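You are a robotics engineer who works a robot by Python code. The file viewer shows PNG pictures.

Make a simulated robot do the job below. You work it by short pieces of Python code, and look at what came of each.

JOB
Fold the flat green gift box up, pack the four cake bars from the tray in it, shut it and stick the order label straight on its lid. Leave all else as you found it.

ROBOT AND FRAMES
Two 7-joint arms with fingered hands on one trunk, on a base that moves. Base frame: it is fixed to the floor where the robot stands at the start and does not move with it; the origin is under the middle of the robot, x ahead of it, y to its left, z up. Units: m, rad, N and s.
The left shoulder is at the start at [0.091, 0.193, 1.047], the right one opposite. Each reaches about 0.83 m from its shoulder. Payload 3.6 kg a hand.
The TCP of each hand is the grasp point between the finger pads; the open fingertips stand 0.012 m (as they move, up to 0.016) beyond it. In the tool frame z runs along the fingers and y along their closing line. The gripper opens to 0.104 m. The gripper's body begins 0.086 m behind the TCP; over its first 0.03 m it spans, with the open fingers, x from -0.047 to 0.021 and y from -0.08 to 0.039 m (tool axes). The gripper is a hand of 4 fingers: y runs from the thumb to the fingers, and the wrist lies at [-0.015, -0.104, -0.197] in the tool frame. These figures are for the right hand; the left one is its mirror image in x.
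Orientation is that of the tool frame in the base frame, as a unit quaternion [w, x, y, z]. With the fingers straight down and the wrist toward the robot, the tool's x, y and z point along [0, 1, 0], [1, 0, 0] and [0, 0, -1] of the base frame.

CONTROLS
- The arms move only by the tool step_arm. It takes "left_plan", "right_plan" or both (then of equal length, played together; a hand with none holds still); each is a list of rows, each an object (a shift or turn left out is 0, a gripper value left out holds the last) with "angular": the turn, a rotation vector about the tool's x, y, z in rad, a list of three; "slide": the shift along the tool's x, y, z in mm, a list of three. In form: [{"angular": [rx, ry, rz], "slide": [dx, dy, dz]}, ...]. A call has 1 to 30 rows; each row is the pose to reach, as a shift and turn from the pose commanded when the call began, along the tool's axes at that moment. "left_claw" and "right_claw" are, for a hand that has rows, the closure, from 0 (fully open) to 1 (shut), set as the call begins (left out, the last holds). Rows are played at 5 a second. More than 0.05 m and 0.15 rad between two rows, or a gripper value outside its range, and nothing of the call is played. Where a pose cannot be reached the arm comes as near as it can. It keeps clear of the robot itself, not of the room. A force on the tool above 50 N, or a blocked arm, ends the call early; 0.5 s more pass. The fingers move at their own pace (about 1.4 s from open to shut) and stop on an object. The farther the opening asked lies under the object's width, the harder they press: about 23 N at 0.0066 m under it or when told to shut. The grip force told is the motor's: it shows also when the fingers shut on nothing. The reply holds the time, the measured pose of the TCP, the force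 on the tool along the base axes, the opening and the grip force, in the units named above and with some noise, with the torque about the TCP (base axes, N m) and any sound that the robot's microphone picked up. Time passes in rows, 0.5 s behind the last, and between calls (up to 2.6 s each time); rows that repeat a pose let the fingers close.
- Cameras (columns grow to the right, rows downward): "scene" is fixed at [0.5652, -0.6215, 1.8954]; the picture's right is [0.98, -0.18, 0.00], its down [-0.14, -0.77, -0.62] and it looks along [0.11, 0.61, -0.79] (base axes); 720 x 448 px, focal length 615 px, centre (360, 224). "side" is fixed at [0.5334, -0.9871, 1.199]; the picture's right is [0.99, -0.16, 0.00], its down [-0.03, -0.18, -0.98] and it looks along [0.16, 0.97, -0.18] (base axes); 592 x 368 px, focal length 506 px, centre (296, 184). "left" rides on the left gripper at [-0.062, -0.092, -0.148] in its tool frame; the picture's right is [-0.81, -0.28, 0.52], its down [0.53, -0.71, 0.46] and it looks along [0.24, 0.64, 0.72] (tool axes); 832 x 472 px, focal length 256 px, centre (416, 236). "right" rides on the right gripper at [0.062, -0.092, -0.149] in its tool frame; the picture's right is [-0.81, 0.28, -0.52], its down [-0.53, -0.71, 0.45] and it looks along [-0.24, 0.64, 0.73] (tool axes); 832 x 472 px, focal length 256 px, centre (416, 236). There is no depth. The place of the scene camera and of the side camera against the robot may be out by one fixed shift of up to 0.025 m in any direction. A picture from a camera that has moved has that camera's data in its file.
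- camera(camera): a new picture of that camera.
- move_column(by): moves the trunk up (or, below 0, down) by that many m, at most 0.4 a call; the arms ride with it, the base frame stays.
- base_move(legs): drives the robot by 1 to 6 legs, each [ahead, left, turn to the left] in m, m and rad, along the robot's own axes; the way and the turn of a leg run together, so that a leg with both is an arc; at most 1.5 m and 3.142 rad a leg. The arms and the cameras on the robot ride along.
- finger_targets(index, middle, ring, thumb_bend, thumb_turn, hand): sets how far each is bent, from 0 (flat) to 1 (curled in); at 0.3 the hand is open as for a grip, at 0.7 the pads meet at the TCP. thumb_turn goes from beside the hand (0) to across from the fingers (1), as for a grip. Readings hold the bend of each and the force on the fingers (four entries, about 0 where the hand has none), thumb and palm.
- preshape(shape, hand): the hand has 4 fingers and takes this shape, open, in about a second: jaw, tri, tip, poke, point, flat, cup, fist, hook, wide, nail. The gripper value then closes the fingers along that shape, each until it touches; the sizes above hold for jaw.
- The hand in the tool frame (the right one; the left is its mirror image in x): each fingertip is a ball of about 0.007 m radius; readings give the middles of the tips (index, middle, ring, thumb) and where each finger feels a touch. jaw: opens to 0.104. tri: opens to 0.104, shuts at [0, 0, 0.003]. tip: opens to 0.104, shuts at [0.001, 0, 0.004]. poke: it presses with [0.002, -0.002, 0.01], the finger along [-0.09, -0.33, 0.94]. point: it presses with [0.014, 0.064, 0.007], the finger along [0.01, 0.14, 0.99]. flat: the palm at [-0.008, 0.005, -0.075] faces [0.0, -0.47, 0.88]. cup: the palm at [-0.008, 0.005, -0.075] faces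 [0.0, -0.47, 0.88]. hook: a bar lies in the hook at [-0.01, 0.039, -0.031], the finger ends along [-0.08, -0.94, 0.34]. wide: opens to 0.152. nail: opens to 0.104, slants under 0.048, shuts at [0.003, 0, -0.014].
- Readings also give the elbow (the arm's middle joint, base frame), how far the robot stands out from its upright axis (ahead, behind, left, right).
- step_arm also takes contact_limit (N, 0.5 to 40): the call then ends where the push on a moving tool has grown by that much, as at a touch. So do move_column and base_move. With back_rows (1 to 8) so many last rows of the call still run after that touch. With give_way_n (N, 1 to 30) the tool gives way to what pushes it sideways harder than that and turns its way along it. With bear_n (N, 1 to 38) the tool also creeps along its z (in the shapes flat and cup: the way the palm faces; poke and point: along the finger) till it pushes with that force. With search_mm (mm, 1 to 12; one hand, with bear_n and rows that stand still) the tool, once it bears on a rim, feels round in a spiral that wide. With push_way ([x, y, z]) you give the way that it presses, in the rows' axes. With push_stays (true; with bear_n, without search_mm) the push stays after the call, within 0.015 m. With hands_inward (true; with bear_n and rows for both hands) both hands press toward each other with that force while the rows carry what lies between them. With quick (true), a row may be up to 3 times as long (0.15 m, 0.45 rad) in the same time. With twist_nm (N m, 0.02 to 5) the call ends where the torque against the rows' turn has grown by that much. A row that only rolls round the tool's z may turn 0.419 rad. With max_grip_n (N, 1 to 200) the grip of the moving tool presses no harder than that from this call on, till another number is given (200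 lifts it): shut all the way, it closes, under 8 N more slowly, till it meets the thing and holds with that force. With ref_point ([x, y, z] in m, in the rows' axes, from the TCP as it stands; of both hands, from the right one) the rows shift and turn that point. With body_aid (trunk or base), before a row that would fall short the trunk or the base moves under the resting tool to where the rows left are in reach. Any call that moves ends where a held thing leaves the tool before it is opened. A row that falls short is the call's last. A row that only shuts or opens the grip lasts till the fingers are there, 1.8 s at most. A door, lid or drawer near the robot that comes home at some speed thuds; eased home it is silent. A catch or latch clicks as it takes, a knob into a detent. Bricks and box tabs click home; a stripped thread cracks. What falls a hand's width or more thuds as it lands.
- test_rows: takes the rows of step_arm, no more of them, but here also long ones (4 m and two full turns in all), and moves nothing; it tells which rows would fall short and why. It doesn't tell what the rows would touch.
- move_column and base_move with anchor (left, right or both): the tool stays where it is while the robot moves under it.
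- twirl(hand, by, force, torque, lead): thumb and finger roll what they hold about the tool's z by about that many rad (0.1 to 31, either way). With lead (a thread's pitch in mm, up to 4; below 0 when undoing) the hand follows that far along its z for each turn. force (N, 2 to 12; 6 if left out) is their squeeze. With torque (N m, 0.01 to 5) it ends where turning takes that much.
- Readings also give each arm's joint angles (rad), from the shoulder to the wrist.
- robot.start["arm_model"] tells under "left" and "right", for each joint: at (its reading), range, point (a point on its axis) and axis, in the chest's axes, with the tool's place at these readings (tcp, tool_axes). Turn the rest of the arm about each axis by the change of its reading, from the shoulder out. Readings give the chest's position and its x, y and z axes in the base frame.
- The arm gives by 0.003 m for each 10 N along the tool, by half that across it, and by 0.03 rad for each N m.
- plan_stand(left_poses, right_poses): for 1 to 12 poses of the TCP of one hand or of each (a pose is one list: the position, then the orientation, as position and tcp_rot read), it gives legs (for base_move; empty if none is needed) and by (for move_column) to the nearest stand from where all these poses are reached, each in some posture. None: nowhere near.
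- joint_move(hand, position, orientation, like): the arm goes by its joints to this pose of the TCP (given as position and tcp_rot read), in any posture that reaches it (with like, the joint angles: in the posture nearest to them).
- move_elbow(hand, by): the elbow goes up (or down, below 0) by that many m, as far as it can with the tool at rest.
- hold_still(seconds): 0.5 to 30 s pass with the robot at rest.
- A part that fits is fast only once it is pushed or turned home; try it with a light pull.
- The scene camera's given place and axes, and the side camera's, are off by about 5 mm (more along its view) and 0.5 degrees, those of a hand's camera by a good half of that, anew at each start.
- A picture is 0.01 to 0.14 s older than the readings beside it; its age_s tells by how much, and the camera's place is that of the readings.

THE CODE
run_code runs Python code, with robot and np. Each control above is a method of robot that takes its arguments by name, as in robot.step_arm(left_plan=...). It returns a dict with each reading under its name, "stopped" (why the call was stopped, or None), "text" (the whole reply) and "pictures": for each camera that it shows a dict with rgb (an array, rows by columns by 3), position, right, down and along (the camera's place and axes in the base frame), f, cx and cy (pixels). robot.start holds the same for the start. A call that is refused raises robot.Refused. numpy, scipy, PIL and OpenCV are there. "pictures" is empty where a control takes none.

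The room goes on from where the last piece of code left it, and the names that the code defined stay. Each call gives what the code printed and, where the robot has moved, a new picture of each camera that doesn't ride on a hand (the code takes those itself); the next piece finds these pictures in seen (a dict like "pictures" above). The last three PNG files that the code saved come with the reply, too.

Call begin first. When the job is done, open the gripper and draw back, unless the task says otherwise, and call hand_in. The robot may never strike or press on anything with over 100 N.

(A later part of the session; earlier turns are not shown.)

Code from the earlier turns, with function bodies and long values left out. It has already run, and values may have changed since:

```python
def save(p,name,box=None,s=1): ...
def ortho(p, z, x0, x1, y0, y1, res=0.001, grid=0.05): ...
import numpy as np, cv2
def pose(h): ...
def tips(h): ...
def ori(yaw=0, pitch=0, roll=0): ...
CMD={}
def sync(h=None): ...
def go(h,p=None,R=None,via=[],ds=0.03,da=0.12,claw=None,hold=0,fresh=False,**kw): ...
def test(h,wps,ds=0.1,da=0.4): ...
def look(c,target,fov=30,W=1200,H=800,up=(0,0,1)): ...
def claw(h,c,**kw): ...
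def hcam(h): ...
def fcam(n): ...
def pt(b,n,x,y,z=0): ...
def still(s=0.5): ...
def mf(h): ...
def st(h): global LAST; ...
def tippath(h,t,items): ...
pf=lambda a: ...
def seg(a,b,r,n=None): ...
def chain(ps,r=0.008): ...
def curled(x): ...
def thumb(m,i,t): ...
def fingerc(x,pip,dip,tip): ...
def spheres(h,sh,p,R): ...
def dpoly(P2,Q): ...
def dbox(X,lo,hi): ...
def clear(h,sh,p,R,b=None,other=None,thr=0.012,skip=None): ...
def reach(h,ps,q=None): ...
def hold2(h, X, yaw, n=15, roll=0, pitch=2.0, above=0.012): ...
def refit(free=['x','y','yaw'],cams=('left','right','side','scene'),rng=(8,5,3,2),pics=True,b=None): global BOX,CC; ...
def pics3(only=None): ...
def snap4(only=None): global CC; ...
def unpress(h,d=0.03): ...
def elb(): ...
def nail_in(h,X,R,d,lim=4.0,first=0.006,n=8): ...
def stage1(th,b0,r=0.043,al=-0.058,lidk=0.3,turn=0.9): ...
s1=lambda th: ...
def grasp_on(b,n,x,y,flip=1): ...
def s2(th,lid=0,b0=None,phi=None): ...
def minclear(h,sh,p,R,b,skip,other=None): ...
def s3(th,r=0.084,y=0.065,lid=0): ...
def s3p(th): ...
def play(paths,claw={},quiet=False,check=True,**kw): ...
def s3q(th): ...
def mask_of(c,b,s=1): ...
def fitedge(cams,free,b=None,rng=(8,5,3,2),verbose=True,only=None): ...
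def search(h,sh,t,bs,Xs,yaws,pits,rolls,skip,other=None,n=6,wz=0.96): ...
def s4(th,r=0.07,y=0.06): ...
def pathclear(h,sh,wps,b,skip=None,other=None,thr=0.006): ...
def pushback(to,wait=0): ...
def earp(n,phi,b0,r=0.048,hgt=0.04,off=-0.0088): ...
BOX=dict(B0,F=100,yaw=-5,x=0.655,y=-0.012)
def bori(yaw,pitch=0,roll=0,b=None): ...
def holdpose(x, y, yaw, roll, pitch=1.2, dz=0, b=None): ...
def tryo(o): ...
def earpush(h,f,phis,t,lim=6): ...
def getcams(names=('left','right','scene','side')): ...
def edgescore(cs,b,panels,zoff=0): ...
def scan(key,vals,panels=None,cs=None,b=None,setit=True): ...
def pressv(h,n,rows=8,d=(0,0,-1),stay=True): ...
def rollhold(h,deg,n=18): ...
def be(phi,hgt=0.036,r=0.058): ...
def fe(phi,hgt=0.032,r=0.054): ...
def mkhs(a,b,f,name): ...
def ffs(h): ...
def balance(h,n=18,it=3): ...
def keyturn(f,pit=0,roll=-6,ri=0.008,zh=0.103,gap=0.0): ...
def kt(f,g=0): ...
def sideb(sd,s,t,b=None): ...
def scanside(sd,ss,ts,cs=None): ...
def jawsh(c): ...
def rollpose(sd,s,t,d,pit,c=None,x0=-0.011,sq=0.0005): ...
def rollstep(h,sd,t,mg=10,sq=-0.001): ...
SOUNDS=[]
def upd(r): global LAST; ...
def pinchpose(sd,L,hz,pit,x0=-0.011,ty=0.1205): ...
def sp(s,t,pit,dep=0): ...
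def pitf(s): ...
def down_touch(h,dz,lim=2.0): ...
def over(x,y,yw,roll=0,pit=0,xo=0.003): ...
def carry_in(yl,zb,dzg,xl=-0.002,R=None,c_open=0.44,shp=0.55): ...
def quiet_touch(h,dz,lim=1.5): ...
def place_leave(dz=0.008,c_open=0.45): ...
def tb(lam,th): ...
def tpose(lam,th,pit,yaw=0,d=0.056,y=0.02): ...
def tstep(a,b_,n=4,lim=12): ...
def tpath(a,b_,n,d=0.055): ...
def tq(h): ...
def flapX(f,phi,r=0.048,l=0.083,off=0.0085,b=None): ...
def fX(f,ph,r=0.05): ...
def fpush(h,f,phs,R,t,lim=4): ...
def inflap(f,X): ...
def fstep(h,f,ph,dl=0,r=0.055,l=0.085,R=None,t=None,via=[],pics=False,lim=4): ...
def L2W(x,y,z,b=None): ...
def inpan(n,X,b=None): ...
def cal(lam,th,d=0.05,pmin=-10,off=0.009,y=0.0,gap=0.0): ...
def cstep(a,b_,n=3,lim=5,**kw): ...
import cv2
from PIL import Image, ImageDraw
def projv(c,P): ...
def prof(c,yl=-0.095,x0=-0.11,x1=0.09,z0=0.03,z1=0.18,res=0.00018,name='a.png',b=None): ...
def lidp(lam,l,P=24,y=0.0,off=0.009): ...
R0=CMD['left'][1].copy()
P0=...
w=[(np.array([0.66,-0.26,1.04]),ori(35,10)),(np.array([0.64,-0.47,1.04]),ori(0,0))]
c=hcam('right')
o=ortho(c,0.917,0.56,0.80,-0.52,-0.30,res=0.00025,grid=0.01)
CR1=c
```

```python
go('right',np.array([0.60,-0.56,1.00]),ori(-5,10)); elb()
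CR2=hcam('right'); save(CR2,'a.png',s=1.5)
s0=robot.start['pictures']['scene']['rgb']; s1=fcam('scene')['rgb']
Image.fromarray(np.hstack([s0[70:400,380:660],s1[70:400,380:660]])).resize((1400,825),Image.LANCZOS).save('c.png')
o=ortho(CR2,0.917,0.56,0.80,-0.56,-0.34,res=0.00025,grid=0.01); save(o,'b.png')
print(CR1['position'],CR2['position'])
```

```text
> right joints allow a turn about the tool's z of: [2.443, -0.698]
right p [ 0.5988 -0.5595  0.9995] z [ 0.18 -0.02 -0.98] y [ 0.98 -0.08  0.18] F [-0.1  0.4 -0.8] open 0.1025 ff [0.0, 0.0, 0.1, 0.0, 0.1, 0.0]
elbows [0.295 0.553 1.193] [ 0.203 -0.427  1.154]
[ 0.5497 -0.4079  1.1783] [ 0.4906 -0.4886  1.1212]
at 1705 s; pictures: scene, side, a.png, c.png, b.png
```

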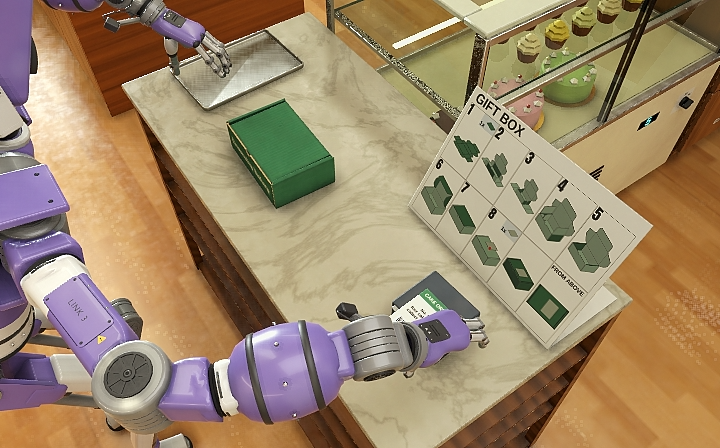

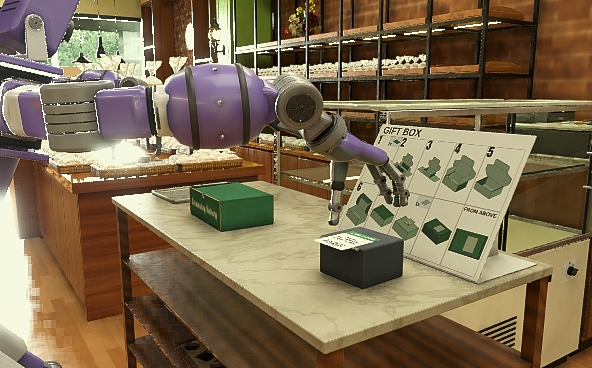

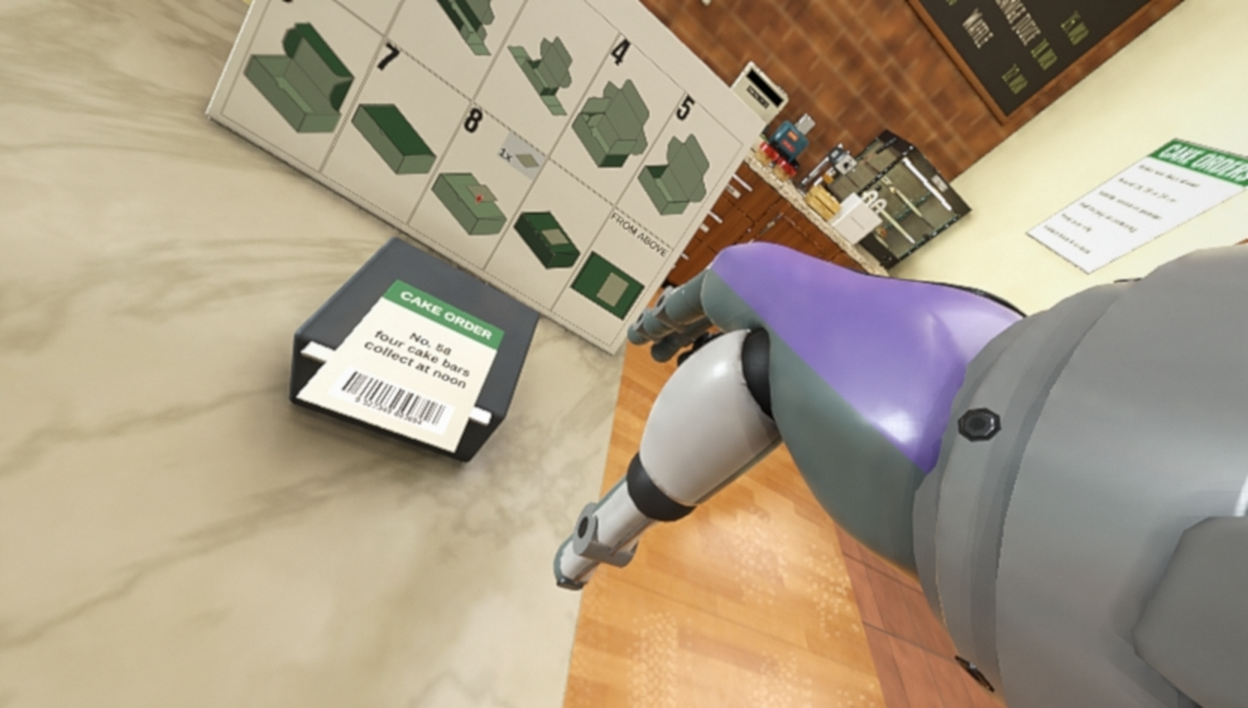

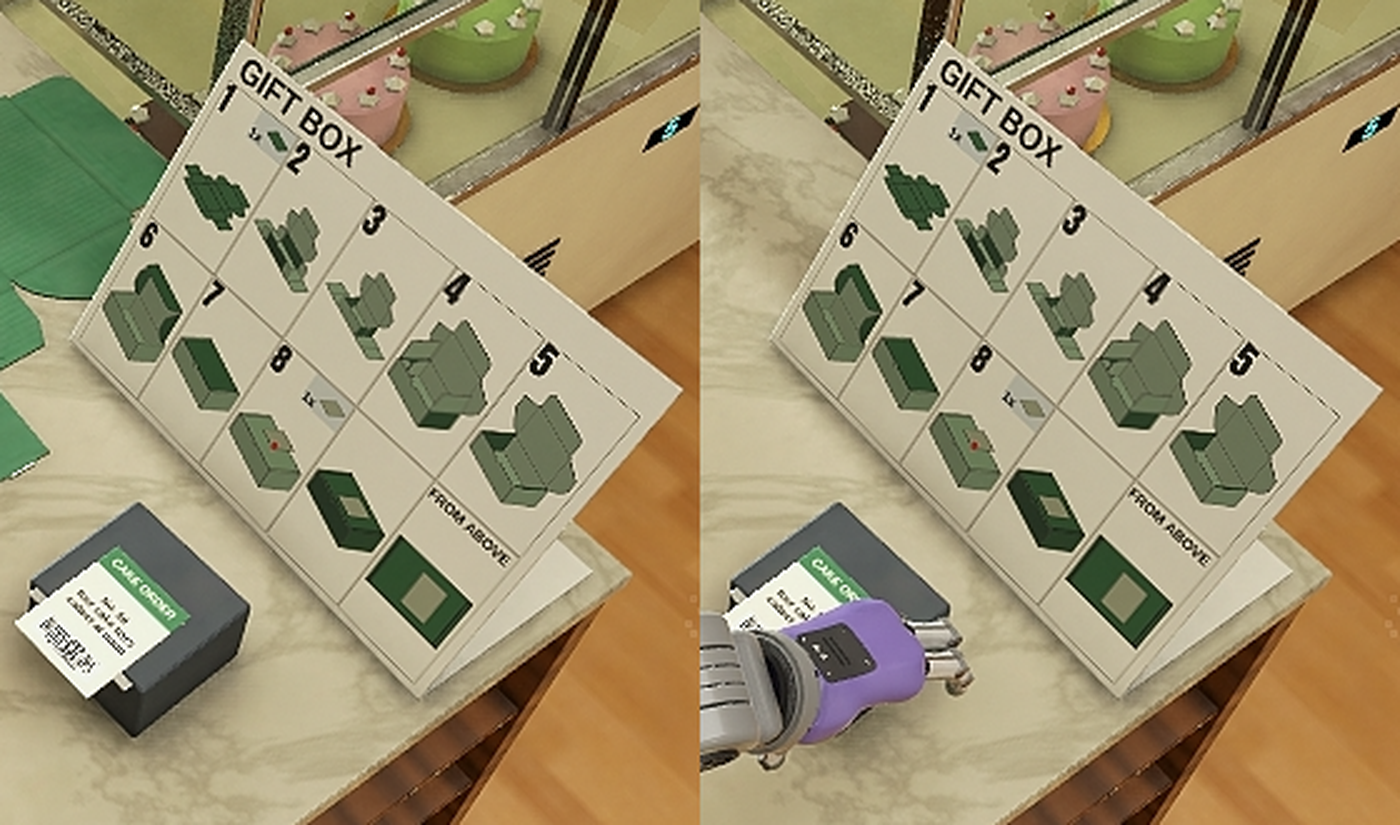

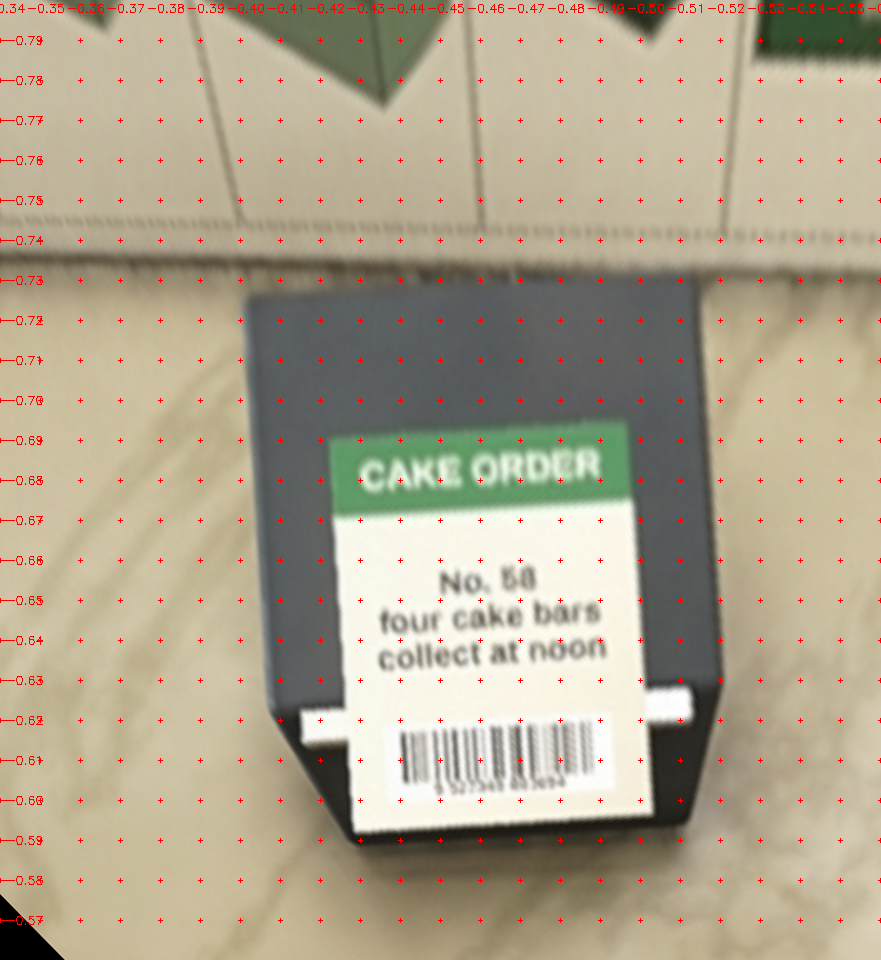

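```python
save(look(CR2,CR2['position']+CR2['along']+CR2['right']*(1150/1.5-416)/256+CR2['down']*(205/1.5-236)/256,24),'c.png')
w=[(np.array([0.66,-0.62,1.00]),ori(-15,12)),(np.array([0.70,-0.655,0.985]),ori(-25,15))]
print(test('right',w))
for p,R in w: print(p+R@np.array([0,0.074,0.011]), p+R@np.array([0.062,-0.092,-0.149]))
```

```text
right hand would fall short: row 2 (row 2: the arm is stretched; short by 0.031 m and 0.087 rad; no clear posture reaches the last pose from here; it does with the base 0.0 m ahead and -0.1 to the left; it does with the tool turned by [-0.367, -0.367, -0.105] rad about the base axes; with body_aid the robot looks for a place from which the rows are in reach)
right fingertips at the last pose, as now bent (base frame): [[0.947, -0.251, 0.997], [0.947, -0.268, 0.996], [0.946, -0.284, 1.0], [0.831, -0.257, 0.967]]
[ 0.7321 -0.6393  1.0046] [ 0.5592 -0.5288  1.1266]
[ 0.7674 -0.6864  0.9935] [ 0.6107 -0.545   1.1051]
at 1707 s; pictures: scene, side, c.png
```

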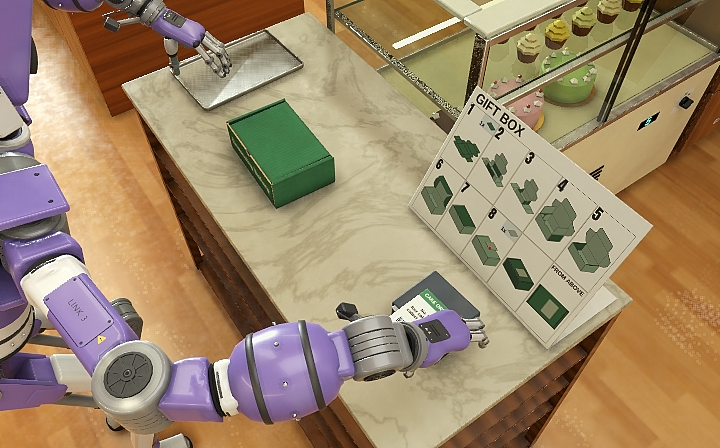

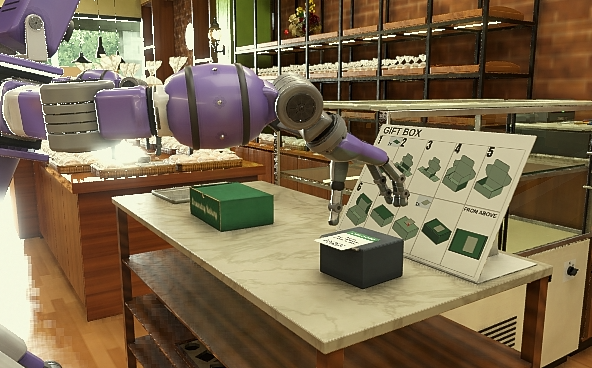

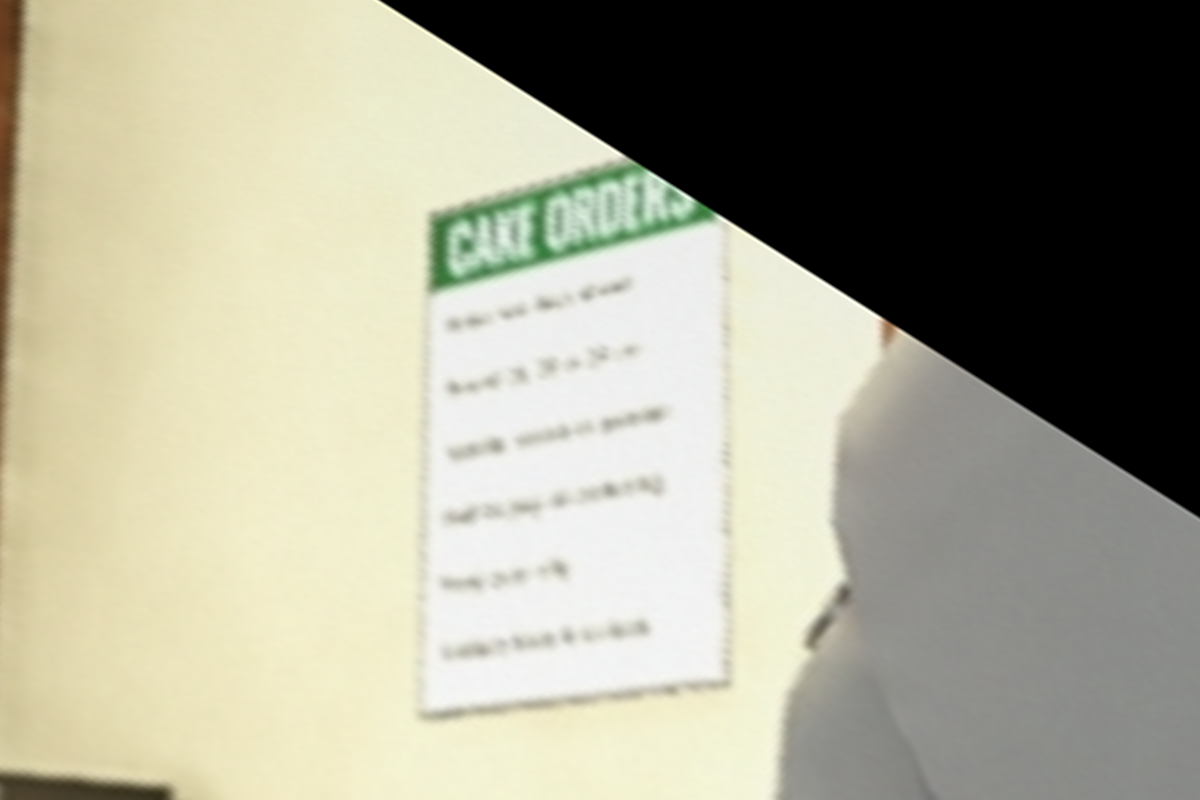

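```python
go('right',np.array([0.66,-0.62,1.00]),ori(-18,12))
cs=[hcam('right') for i in range(4)]
CR3=dict(cs[0]); CR3['rgb']=np.mean([np.asarray(c['rgb'],float) for c in cs],0).astype(np.uint8)
save(look(CR3,np.array([0.86,-0.50,0.90]),48),'a.png')
LK=look(CR3,np.array([0.853,-0.572,0.89]),16); save(LK,'b.png')
save(CR3,'c.png',s=1.5)
```

```text
> right joints allow a turn about the tool's z of: [1.396, -0.175]
right p [ 0.6562 -0.6185  0.9997] z [ 0.2  -0.06 -0.98] y [ 0.93 -0.3   0.21] F [-0.7 -0.3 -0.3] open 0.1025 ff [0.0, 0.1, 0.0, 0.0, 0.0, 0.1]
at 1713 s; pictures: scene, side, a.png, b.png, c.png
```

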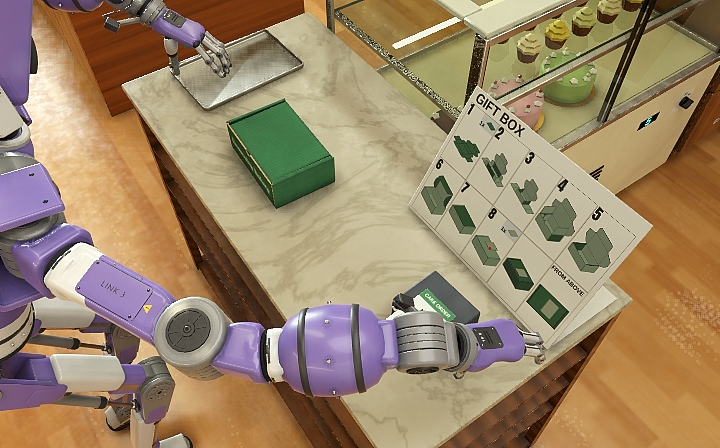

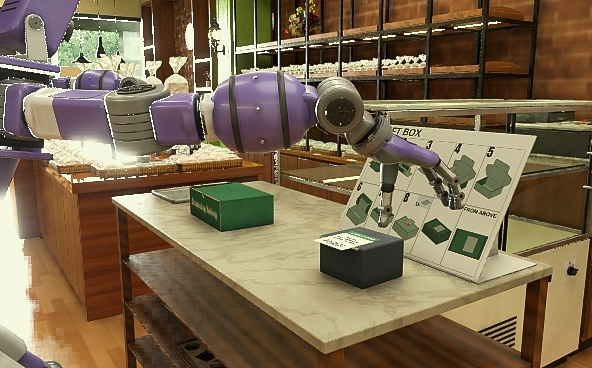

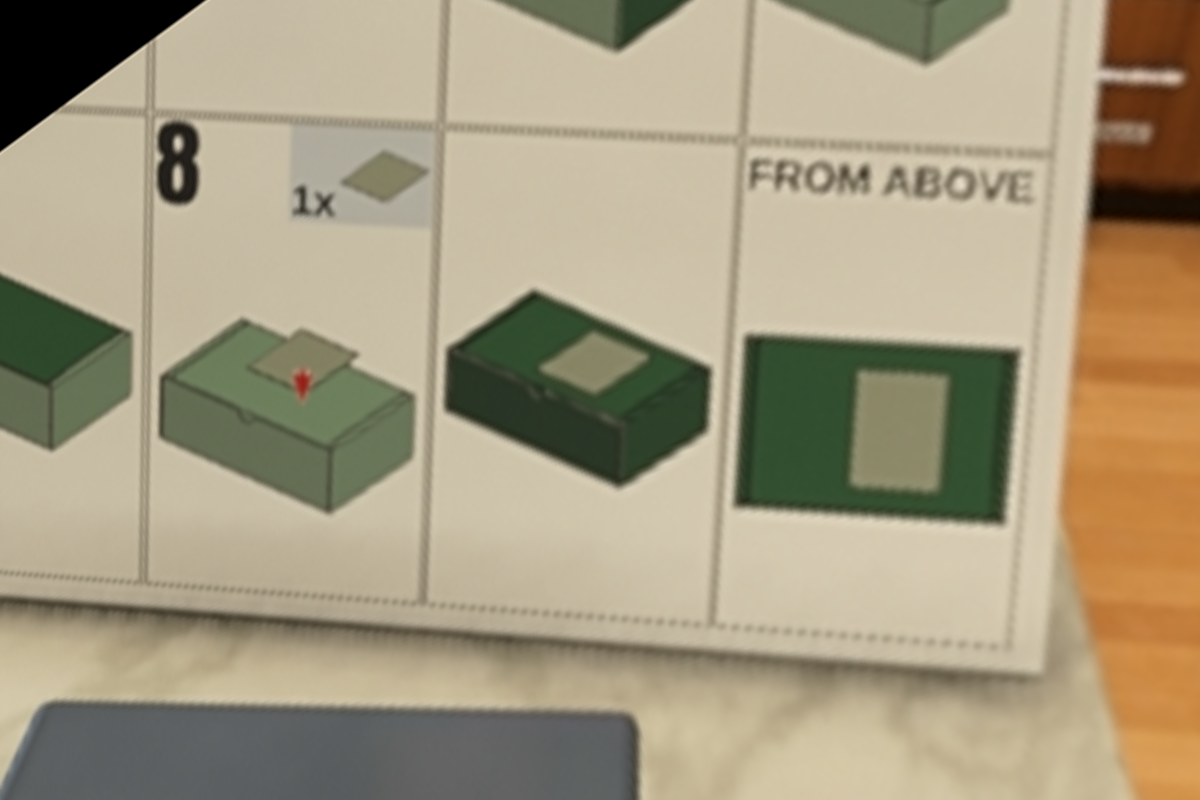

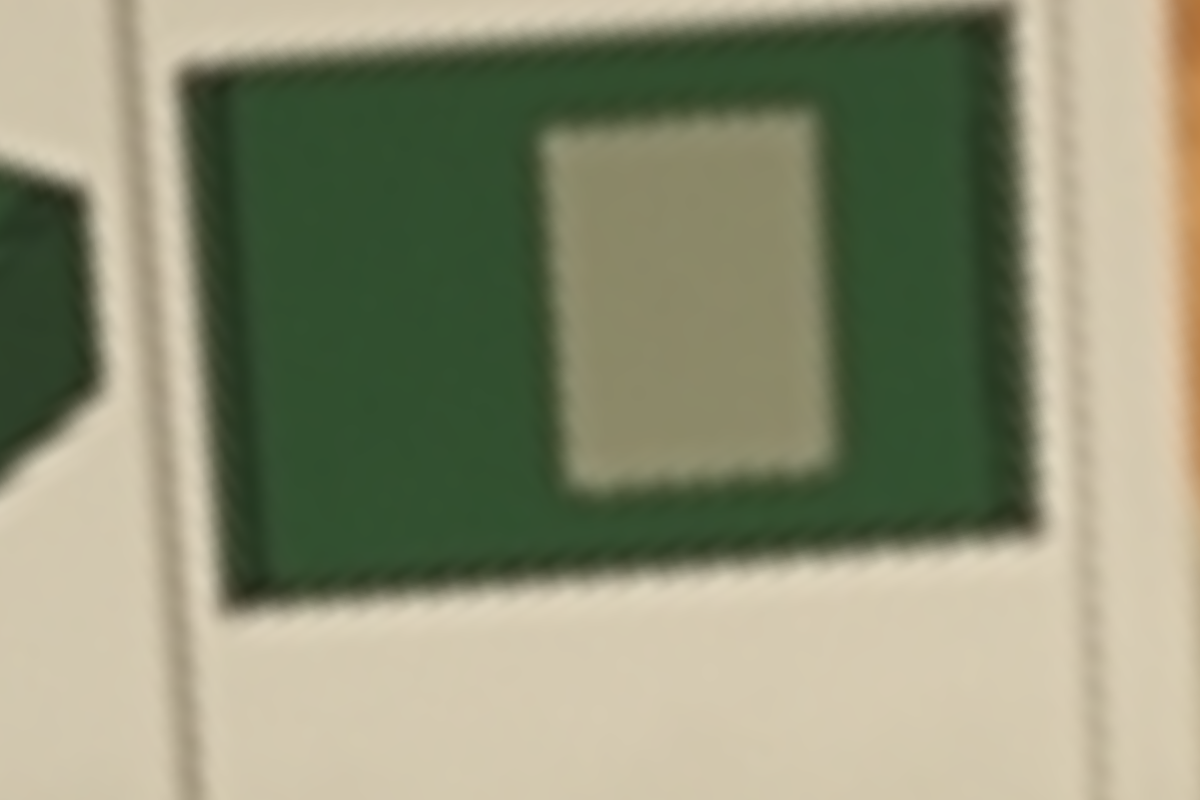

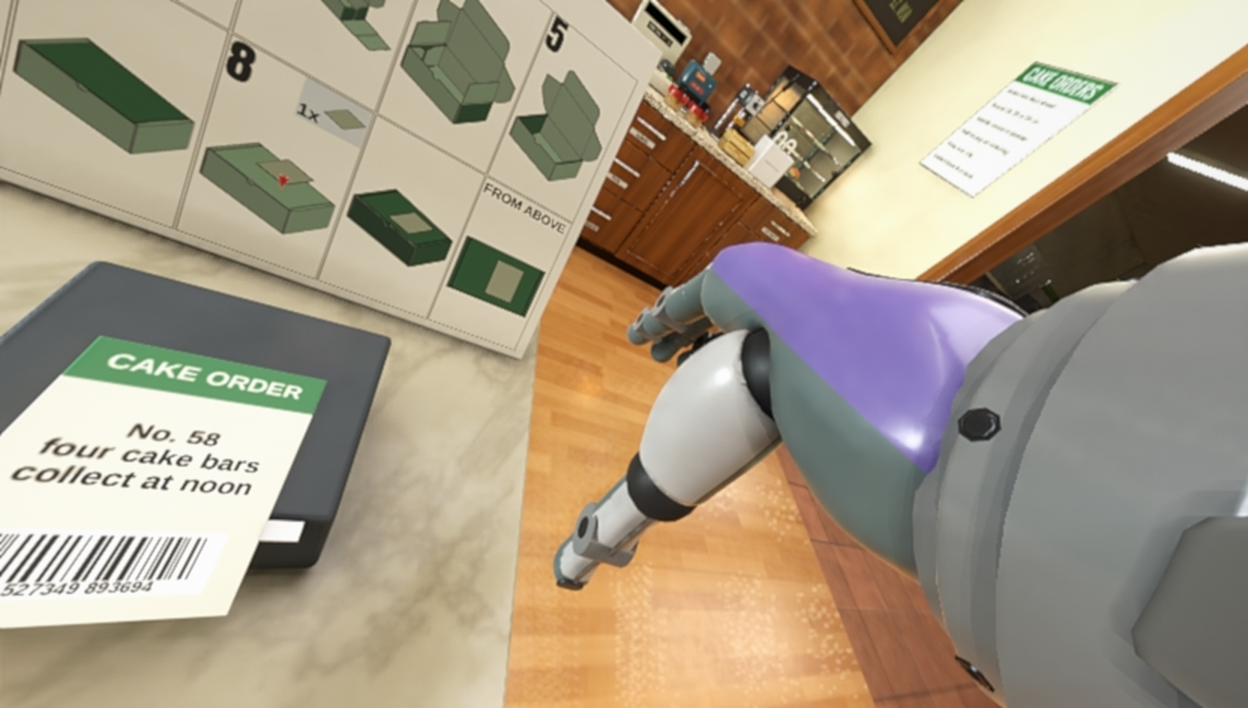

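```python
H=cv2.getPerspectiveTransform(np.float32([(178,70),(1010,2),(1042,532),(222,610)]),np.float32([(0.0745,0.112),(0.0745,-0.112),(-0.0745,-0.112),(-0.0745,0.112)]))
q=cv2.perspectiveTransform(np.float32([[(538,126),(819,108),(838,468),(567,496)]]),H)[0]; print(np.round(q,4),q.mean(0))
def labrect(c,z,x0=0.57,x1=0.72,y0=-0.53,y1=-0.39,res=0.00025):
    xs=np.arange(x0,x1,res); ys=np.arange(y0,y1,res); X,Y=np.meshgrid(xs,ys,indexing='ij')
    u,v=projv(c,np.stack([X,Y,np.full_like(X,z)],-1))
    im=cv2.remap(np.asarray(c['rgb']),u.astype(np.float32),v.astype(np.float32),cv2.INTER_CUBIC).astype(float)
    g=(im[...,1]-im[...,0]>22)&(im[...,1]-im[...,2]>18)
    g=cv2.morphologyEx(g.astype(np.uint8),cv2.MORPH_CLOSE,np.ones((25,25),np.uint8))
    cn=max(cv2.findContours(g,cv2.RETR_EXTERNAL,cv2.CHAIN_APPROX_NONE)[0],key=cv2.contourArea)
    (cy,cx),(w_,h_),a=cv2.minAreaRect(cn)
    return np.round([x0+cx*res,y0+cy*res,w_*res,h_*res,a],4)
for z in [0.908,0.911,0.914,0.917]:
    print(z,[labrect(c,z).tolist() for c in (CR1,CR2,CR3)])
print(CR3['position'])
```

```text
[[ 0.0512  0.0179]
 [ 0.0496 -0.0582]
 [-0.051  -0.0569]
 [-0.0518  0.0173]] [-0.0005 -0.02  ]
0.908 [[0.6901, -0.4596, 0.0216, 0.0784, 86.8202], [0.6916, -0.4581, 0.0219, 0.079, 86.6615], [0.6919, -0.4589, 0.0213, 0.0788, 86.5578]]
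0.911 [[0.6885, -0.459, 0.0213, 0.0775, 86.6981], [0.6888, -0.4585, 0.0216, 0.0778, 86.6615], [0.6901, -0.4599, 0.021, 0.0777, 86.5834]]
0.914 [[0.6869, -0.4584, 0.021, 0.0766, 86.6335], [0.6859, -0.4589, 0.0213, 0.0768, 86.7161], [0.6883, -0.4608, 0.0207, 0.0766, 86.5398]]
0.917 [[0.6854, -0.4578, 0.0208, 0.0759, 86.8202], [0.6831, -0.4593, 0.0209, 0.0756, 86.5972], [0.6865, -0.4618, 0.0204, 0.0755, 86.5107]]
[ 0.5653 -0.5247  1.1177]
at 1713 s; pictures: none, as the robot has not moved
```

```python
LYAW=3.35; ux=np.array([np.cos(np.radians(LYAW)),np.sin(np.radians(LYAW)),0]); uy=np.array([-ux[1],ux[0],0])
LC=np.array([0.6888,-0.459,0.9113])-ux*(0.051-0.0103)
G=LC-ux*(0.051-0.0105); print(LC,G)
PG=67
RG=ori(LYAW,PG); pG=G-RG@np.array([0,0,0.003])
w=[(np.array([0.58,-0.52,1.01]),ori(0,30)),(pG+np.array([-0.06,0,0.04]),ori(LYAW,58)),(pG-ux*0.045,RG),(pG,RG),(pG+np.array([-0.01,0,0.07]),RG)]
Pb=L2W(-0.04,-0.02,0.079+0.028)
w2=[(np.array([0.58,-0.2,1.0]),ori(0,68)),(Pb+np.array([0,0,0.04]),bori(0,72)),(Pb,bori(0,72)),(Pb+np.array([-0.06,0,-0.005]),bori(0,72))]
print(test('right',w)); print(test('right',w+w2))
for p,R in [w[3],w2[2]]:
    print(reach('right',[(p,R)]))
    for t in [(0,-0.08,-0.086),(0,-0.08,-0.116),(0.062,-0.092,-0.149),(-0.015,-0.104,-0.197)]: print('  ',np.round(p+R@np.array(t),3))
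print(robot.start['arm_model']['right'] if False else [np.round(j['range'],2).tolist() for j in robot.start['arm_model']['right']['joints']] if 'joints' in robot.start['arm_model']['right'] else robot.start['arm_model']['right'].keys())
```

```text
[ 0.6482 -0.4614  0.9113] [ 0.6077 -0.4637  0.9113]
every row is in reach
right fingertips at the last pose, as now bent (base frame): [[0.734, -0.11, 1.035], [0.742, -0.124, 1.034], [0.747, -0.14, 1.036], [0.695, -0.137, 0.926]]
right hand would fall short: row 11 (row 11: the arm would meet the robot's body; short by 0.041 m and 0.017 rad; another posture of the arm reaches the last pose; with body_aid the robot looks for a place from which the rows are in reach)
right fingertips at the last pose, as now bent (base frame): [[0.495, 0.348, 0.998], [0.502, 0.333, 0.997], [0.504, 0.316, 0.998], [0.462, 0.329, 0.885]]
(np.float64(0.0724), array([ 2.94,  2.17, -2.5 ,  1.72,  2.83, -0.25, -1.75]))
   [ 0.495 -0.47   0.872]
   [ 0.467 -0.472  0.884]
   [ 0.429 -0.412  0.886]
   [ 0.384 -0.492  0.894]
(np.float64(0.0001), array([ 1.4 ,  0.45, -1.71,  1.95, -1.05, -1.69,  1.68]))
   [0.526 0.061 0.898]
   [0.498 0.063 0.908]
   [0.467 0.127 0.907]
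   [0.412 0.053 0.91 ]
dict_keys(['at', 'range', 'point', 'axis', 'slides', 'tcp', 'tool_axes'])
at 1715 s; pictures: scene, side
```

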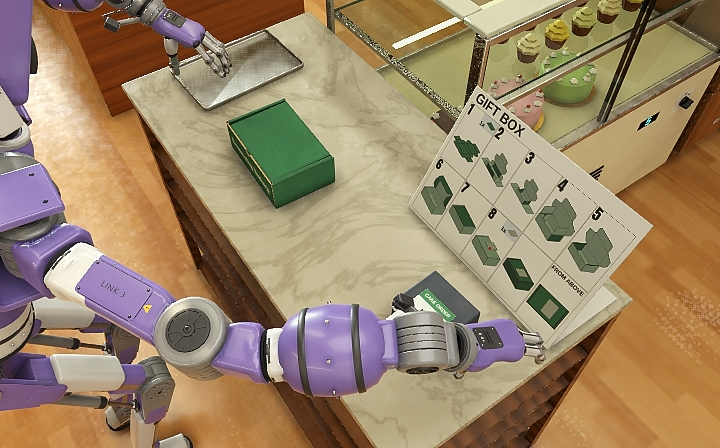

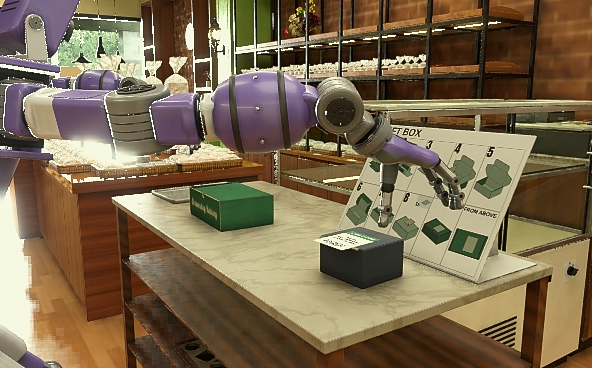

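```python
go('right',*w[1],via=w[:1],claw=0.70); elb()
go('right',*w[2],ds=0.015,contact_limit=4); st('right'); elb()
print(LAST['text'].split('right_joint angles')[1][:70])
c=hcam('right'); save(look(c,G,70),'a.png'); CR4=c
save(look(fcam('side'),G+np.array([-0.09,0,0]),32),'b.png')
```

```text
> right joints allow a turn about the tool's z of: [1.222, -2.443]
right p [ 0.5418 -0.4617  0.9521] z [ 0.85  0.05 -0.53] y [0.53 0.03 0.85] F [0.  0.1 0.3] open 0.0301 ff [0.0, 0.0, 0.0, 0.0, 0.0, 0.0]
elbows [0.295 0.553 1.193] [ 0.059 -0.359  0.992]
Traceback (most recent call last):
  File "code225", line 2, in <module>
    go('right',*w[2],ds=0.015,contact_limit=4); st('right'); elb()
    ~~^^^^^^^^^^^^^^^^^^^^^^^^^^^^^^^^^^^^^^^^
  File "code62", line 8, in play
    if not t.startswith('every row'): raise RuntimeError(h+': '+t[:400])
                                      ^^^^^^^^^^^^^^^^^^^^^^^^^^^^^^^^^^
RuntimeError: right: right hand would fall short: row 1, 2, 3 (row 1: joint 1, 5 at its end (1 is at the shoulder); short by 0.015 m and 0.052 rad; another posture of the arm reaches the last pose; with body_aid the robot looks for a place from which the rows are in reach)
right fingertips at the last pose, as now bent (base frame): [[0.691, -0.133, 0.93], [0.699, -0.148, 0.931], [0.704, -0.163, 0.934], [0.678, -0.147
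at 1721 s; pictures: scene, side
```

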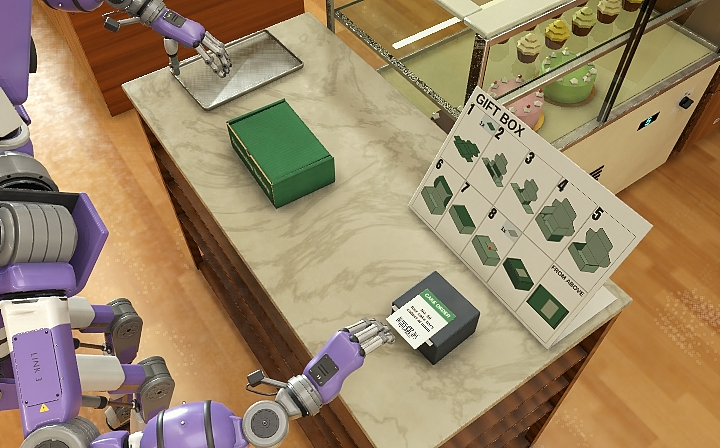

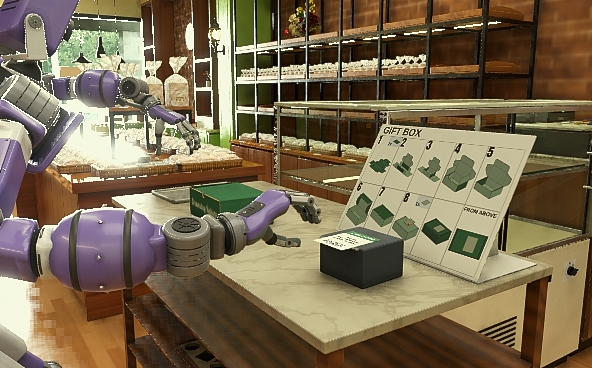

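```python
print(np.round(robot.start['arm_model']['right']['range'],2).tolist())
still(0.5); print([l for l in LAST['text'].split('\n') if 'joint angles' in l])
np.set_printoptions(suppress=True)
for dx,dy in [(0,0),(0.05,0),(0.05,0.1),(0.05,0.2),(0.1,0.2)]:
    d=np.array([dx,dy,0])
    print(dx,dy,[reach('right',[(p+d,R)],q=np.array([1.6,0.6,-1.7,1.6,-0.5,0.3,1.5])) for p,R in (w[2],w[3])])
```

```text
[[-1.15, 2.97], [-0.4, 2.57], [-2.57, 2.57], [0.03, 2.51], [-2.86, 2.86], [-2.01, 2.01], [-3.0, 3.0]]
['left_joint angles: [2.452, 1.253, -1.887, 2.028, 1.813, -0.745, -0.161]', 'right_joint angles: [2.969, 2.309, -2.419, 1.688, 2.843, -0.445, -1.817]']
0 0 [(np.float64(0.0001), array([ 1.37,  1.55, -1.87,  1.43,  1.46,  1.26,  0.17])), (np.float64(0.0001), array([ 1.52,  1.46, -1.95,  1.34,  1.49,  1.18,  0.18]))]
0.05 0 [(np.float64(0.0001), array([ 1.51,  1.45, -1.93,  1.32,  1.48,  1.17,  0.19])), (np.float64(0.0001), array([ 1.47,  1.35, -1.8 ,  1.19,  1.46,  1.09,  0.23]))]
0.05 0.1 [(np.float64(0.0001), array([ 1.63,  1.47, -2.04,  1.69,  1.64,  1.16, -0.19])), (np.float64(0.0001), array([ 1.59,  1.37, -1.93,  1.58,  1.67,  1.09, -0.17]))]
0.05 0.2 [(np.float64(0.0001), array([ 1.64,  1.37, -2.08,  1.94,  1.81,  1.25, -0.54])), (np.float64(0.0001), array([ 1.62,  1.28, -1.97,  1.83,  1.86,  1.17, -0.53]))]
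0.1 0.2 [(np.float64(0.0001), array([ 1.62,  1.27, -1.96,  1.81,  1.86,  1.16, -0.52])), (np.float64(0.0001), array([ 1.65,  1.17, -1.93,  1.67,  1.9 ,  1.1 , -0.48]))]
at 1724 s; pictures: scene, side
```

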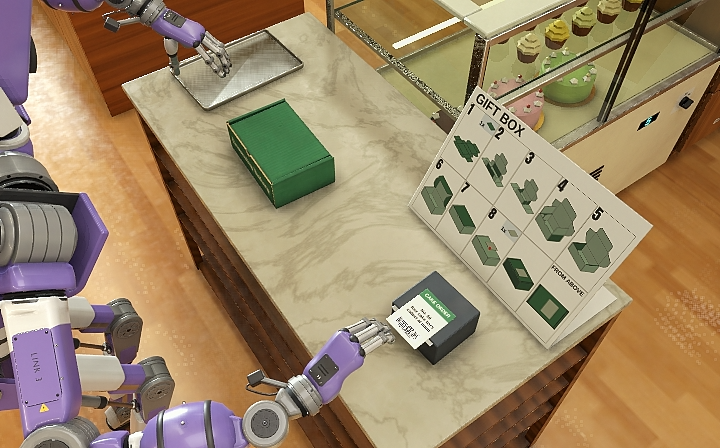

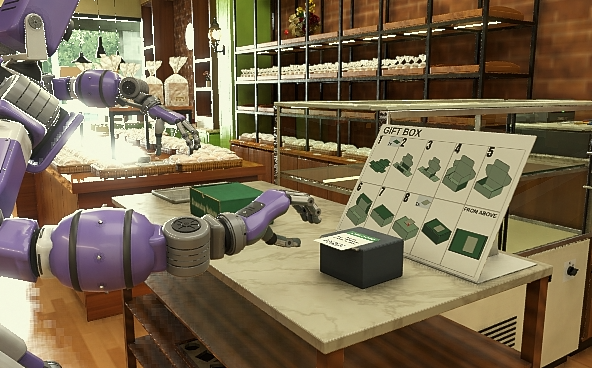

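```python
from scipy.spatial.transform import Rotation as Rot
def jmove(h,p,R,like):
    still(0.5)
    pb=np.array(LAST[h+'_position']); qb=LAST[h+'_tcp_rot']; Rb=Rot.from_quat([qb[1],qb[2],qb[3],qb[0]]).as_matrix()
    pw,Rw=pose(h); A=Rb@Rw.T; t=pb-A@pw
    q=Rot.from_matrix(A@R).as_quat()
    r=robot.joint_move(hand=h,position=(A@p+t).tolist(),orientation=[float(q[3]),float(q[0]),float(q[1]),float(q[2])],like=list(like)); upd(r); sync()
    print(r['stopped'],[l for l in r['text'].split('\n') if h+'_joint angles' in l]); return r
wu=[(np.array([0.54,-0.46,1.0]),ori(3,48)),(np.array([0.53,-0.44,1.13]),ori(3,35))]
print(test('right',wu))
go('right',*wu[-1],via=wu[:-1]); elb()
print([l for l in LAST['text'].split('\n') if 'right_joint angles' in l])
tgt=(np.array([0.53,-0.44,1.11]),ori(3,60))
print(reach('right',[tgt],q=np.array([1.5,1.46,-1.95,1.34,1.49,1.18,0.18])),reach('right',[tgt],q=np.array([2.5,1.8,-2.2,1.7,-0.3,0.45,1.3])))
```

```text
every row is in reach
right fingertips at the last pose, as now bent (base frame): [[0.66, -0.118, 1.139], [0.668, -0.132, 1.139], [0.674, -0.147, 1.143], [0.629, -0.14, 1.113]]
  > right joints allow a turn about the tool's z of: [0.698, -2.793]
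right p [ 0.5294 -0.439   1.1291] z [ 0.57  0.03 -0.82] y [0.82 0.04 0.57] F [-0.5  0.1 -0.1] open 0.0301 ff [0.0, 0.0, 0.0, 0.0, 0.1, 0.0]
elbows [0.293 0.555 1.194] [ 0.05  -0.401  1.225]
['right_joint angles: [1.646, 2.093, -1.121, 1.934, 2.281, -0.354, -0.518]']
(np.float64(0.0), array([ 1.28,  2.14, -1.33,  1.98,  1.44,  0.72,  0.3 ])) (np.float64(0.0001), array([ 2.48,  2.17, -1.88,  1.98, -0.15,  0.22,  1.55]))
at 1729 s; pictures: scene, side
```

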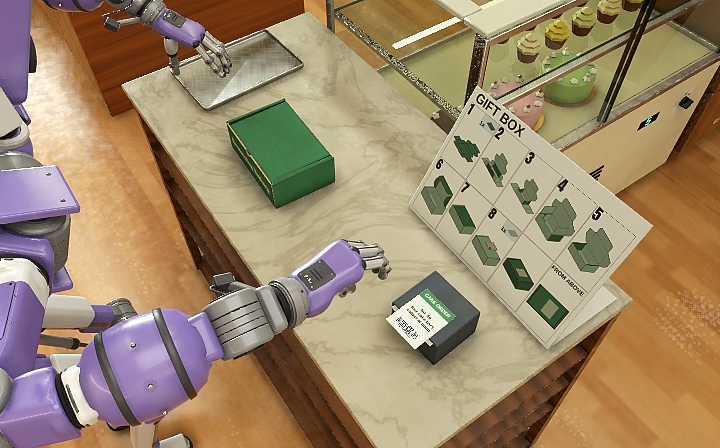

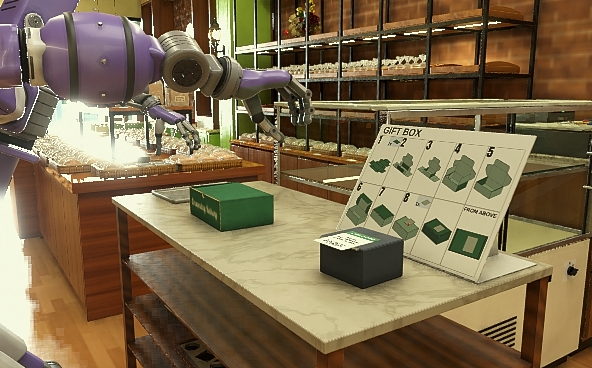

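```python
jmove('right',tgt[0],tgt[1],[1.28,2.0,-1.4,1.98,1.44,0.72,0.3]); elb()
wd=[(pG+np.array([-0.06,0,0.05]),RG),(pG-ux*0.045,RG),(pG,RG),(pG+np.array([-0.01,0,0.07]),RG)]
print(test('right',wd))
go('right',*wd[0]); elb()
go('right',*wd[1],ds=0.015,contact_limit=4); elb()
print([l for l in LAST['text'].split('\n') if 'right_joint angles' in l])
c=hcam('right'); save(look(c,G,70),'a.png'); CR4=c
save(look(fcam('side'),G+np.array([-0.09,0,0]),32),'b.png')
```

```text
None ['right_joint angles: [1.323, 2.136, -1.347, 1.986, 1.421, 0.698, 0.3]']
elbows [0.293 0.557 1.195] [ 0.068 -0.396  1.262]
every row is in reach
right fingertips at the last pose, as now bent (base frame): [[0.722, -0.116, 1.002], [0.731, -0.131, 1.003], [0.735, -0.146, 1.005], [0.709, -0.129, 0.961]]
  > right joints allow a turn about the tool's z of: [1.396, -4.189]
right p [ 0.5423 -0.4617  0.9629] z [ 0.92  0.05 -0.39] y [0.39 0.02 0.92] F [-0.1  0.  -0.1] open 0.0301 ff [0.0, 0.0, 0.1, 0.1, 0.1, 0.0]
elbows [0.293 0.557 1.195] [ 0.148 -0.433  1.171]
  > right joints allow a turn about the tool's z of: [1.571, -4.014]
right p [ 0.5592 -0.4658  0.9145] z [ 0.92  0.05 -0.39] y [0.39 0.02 0.92] F [-0.3 -0.4  0. ] open 0.0301 ff [0.0, 0.0, 0.1, 0.0, 0.0, 0.0]
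elbows [0.293 0.557 1.195] [ 0.183 -0.431  1.132]
['right_joint angles: [1.23, 1.562, -1.716, 1.452, 1.468, 1.244, 0.159]']
at 1741 s; pictures: scene, side, a.png, b.png
```

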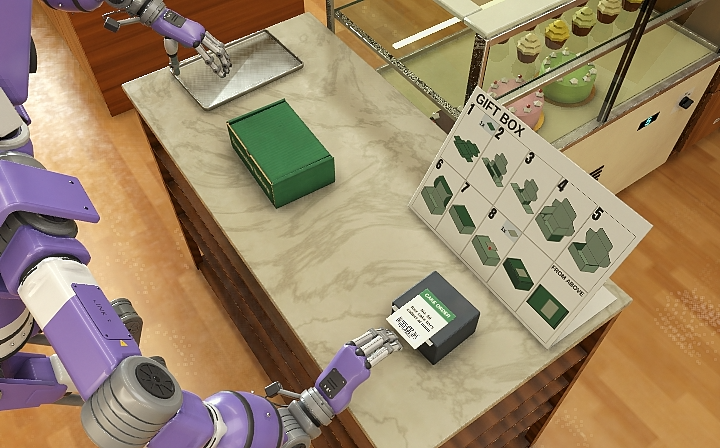

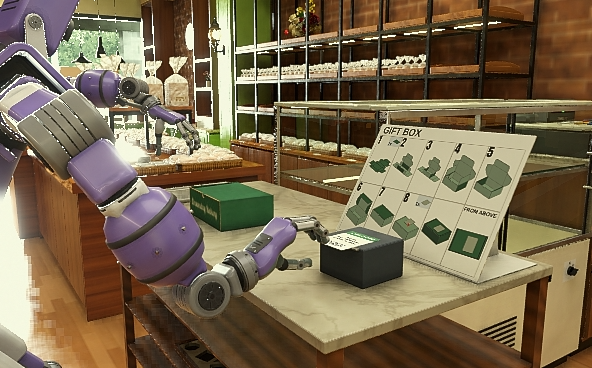

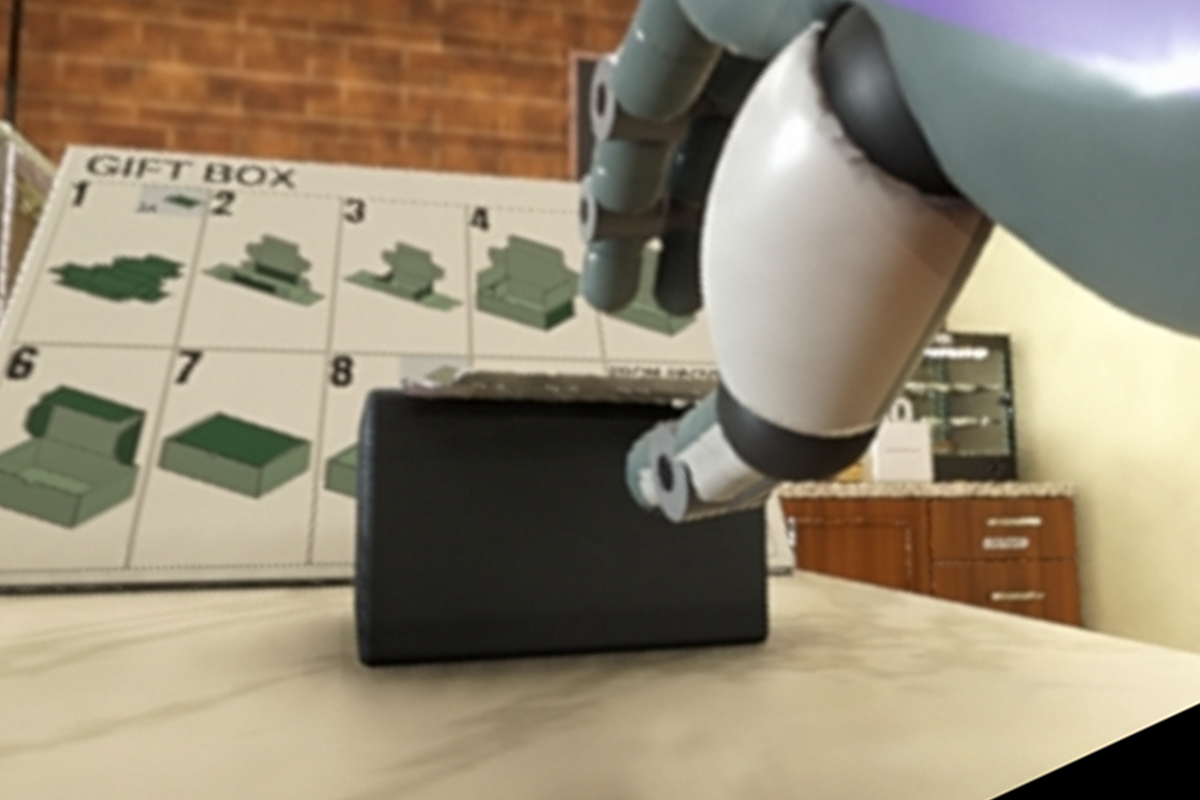

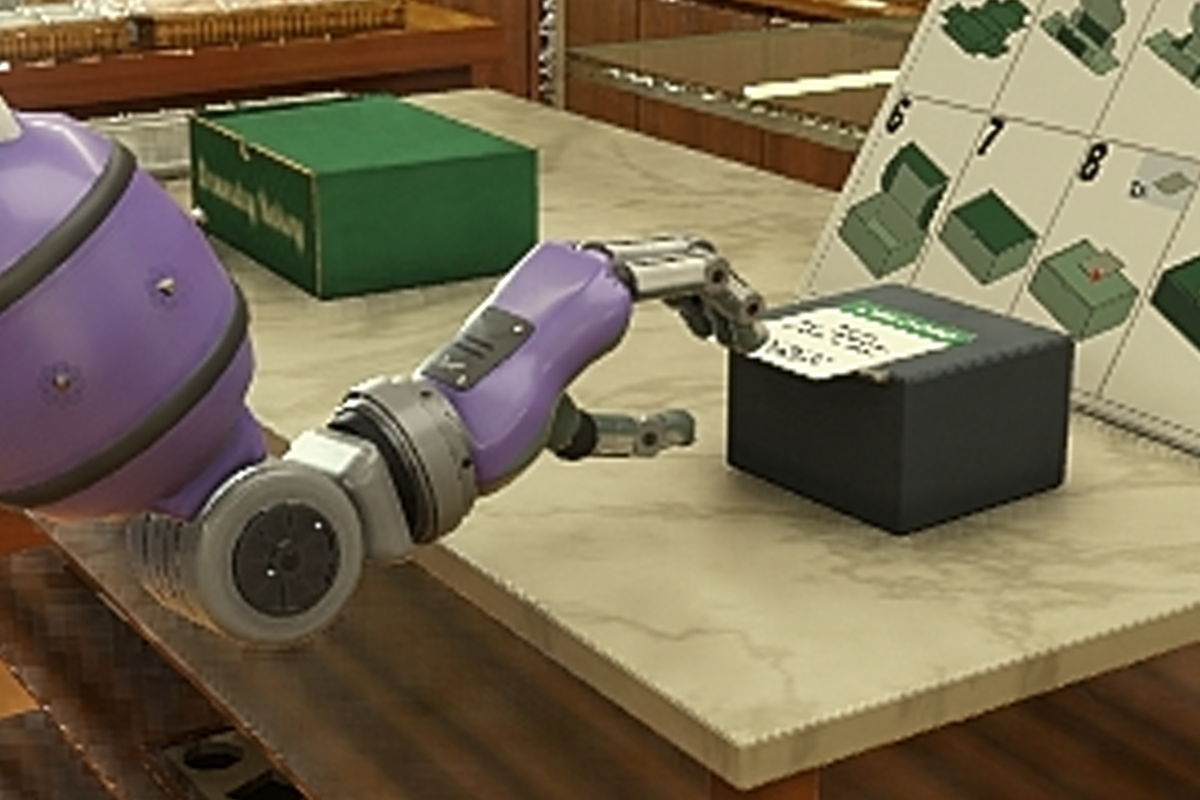

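```python
def vplane(c,o,eu,u0,u1,z0,z1,res=0.00012,name='a.png'):
    us=np.arange(u0,u1,res); zs=np.arange(z1,z0,-res); U,Z=np.meshgrid(us,zs)
    P=np.array([o[0],o[1],0])+U[...,None]*eu+Z[...,None]*np.array([0,0,1.])
    u,v=projv(c,P); im=cv2.remap(np.asarray(c['rgb']),u.astype(np.float32),v.astype(np.float32),cv2.INTER_CUBIC)
    im=(255*(im/255.)**0.7).astype(np.uint8); I=Image.fromarray(im); d=ImageDraw.Draw(I,'RGBA')
    for x in np.arange(np.ceil(u0*100)/100,u1,0.01):
        d.line([((x-u0)/res,0),((x-u0)/res,I.size[1])],fill=(255,0,0,50)); d.text(((x-u0)/res+2,2),'%d'%round(x*1000),fill=(255,0,0))
    for z in np.arange(np.ceil(z0*200)/200,z1,0.005):
        d.line([(0,(z1-z)/res),(I.size[0],(z1-z)/res)],fill=(255,0,0,50)); d.text((2,(z1-z)/res),'%d'%round(z*1000),fill=(255,0,0))
    I.save(name)
print(CR4['position'])
vplane(CR4,LC-ux*0.051,-uy,-0.075,0.075,0.83,0.94)
vplane(CR4,LC-ux*0.02,-uy,-0.075,0.075,0.83,0.94,name='b.png')
```

```text
[ 0.3939 -0.4143  0.8886]
at 1741 s; pictures: a.png, b.png
```

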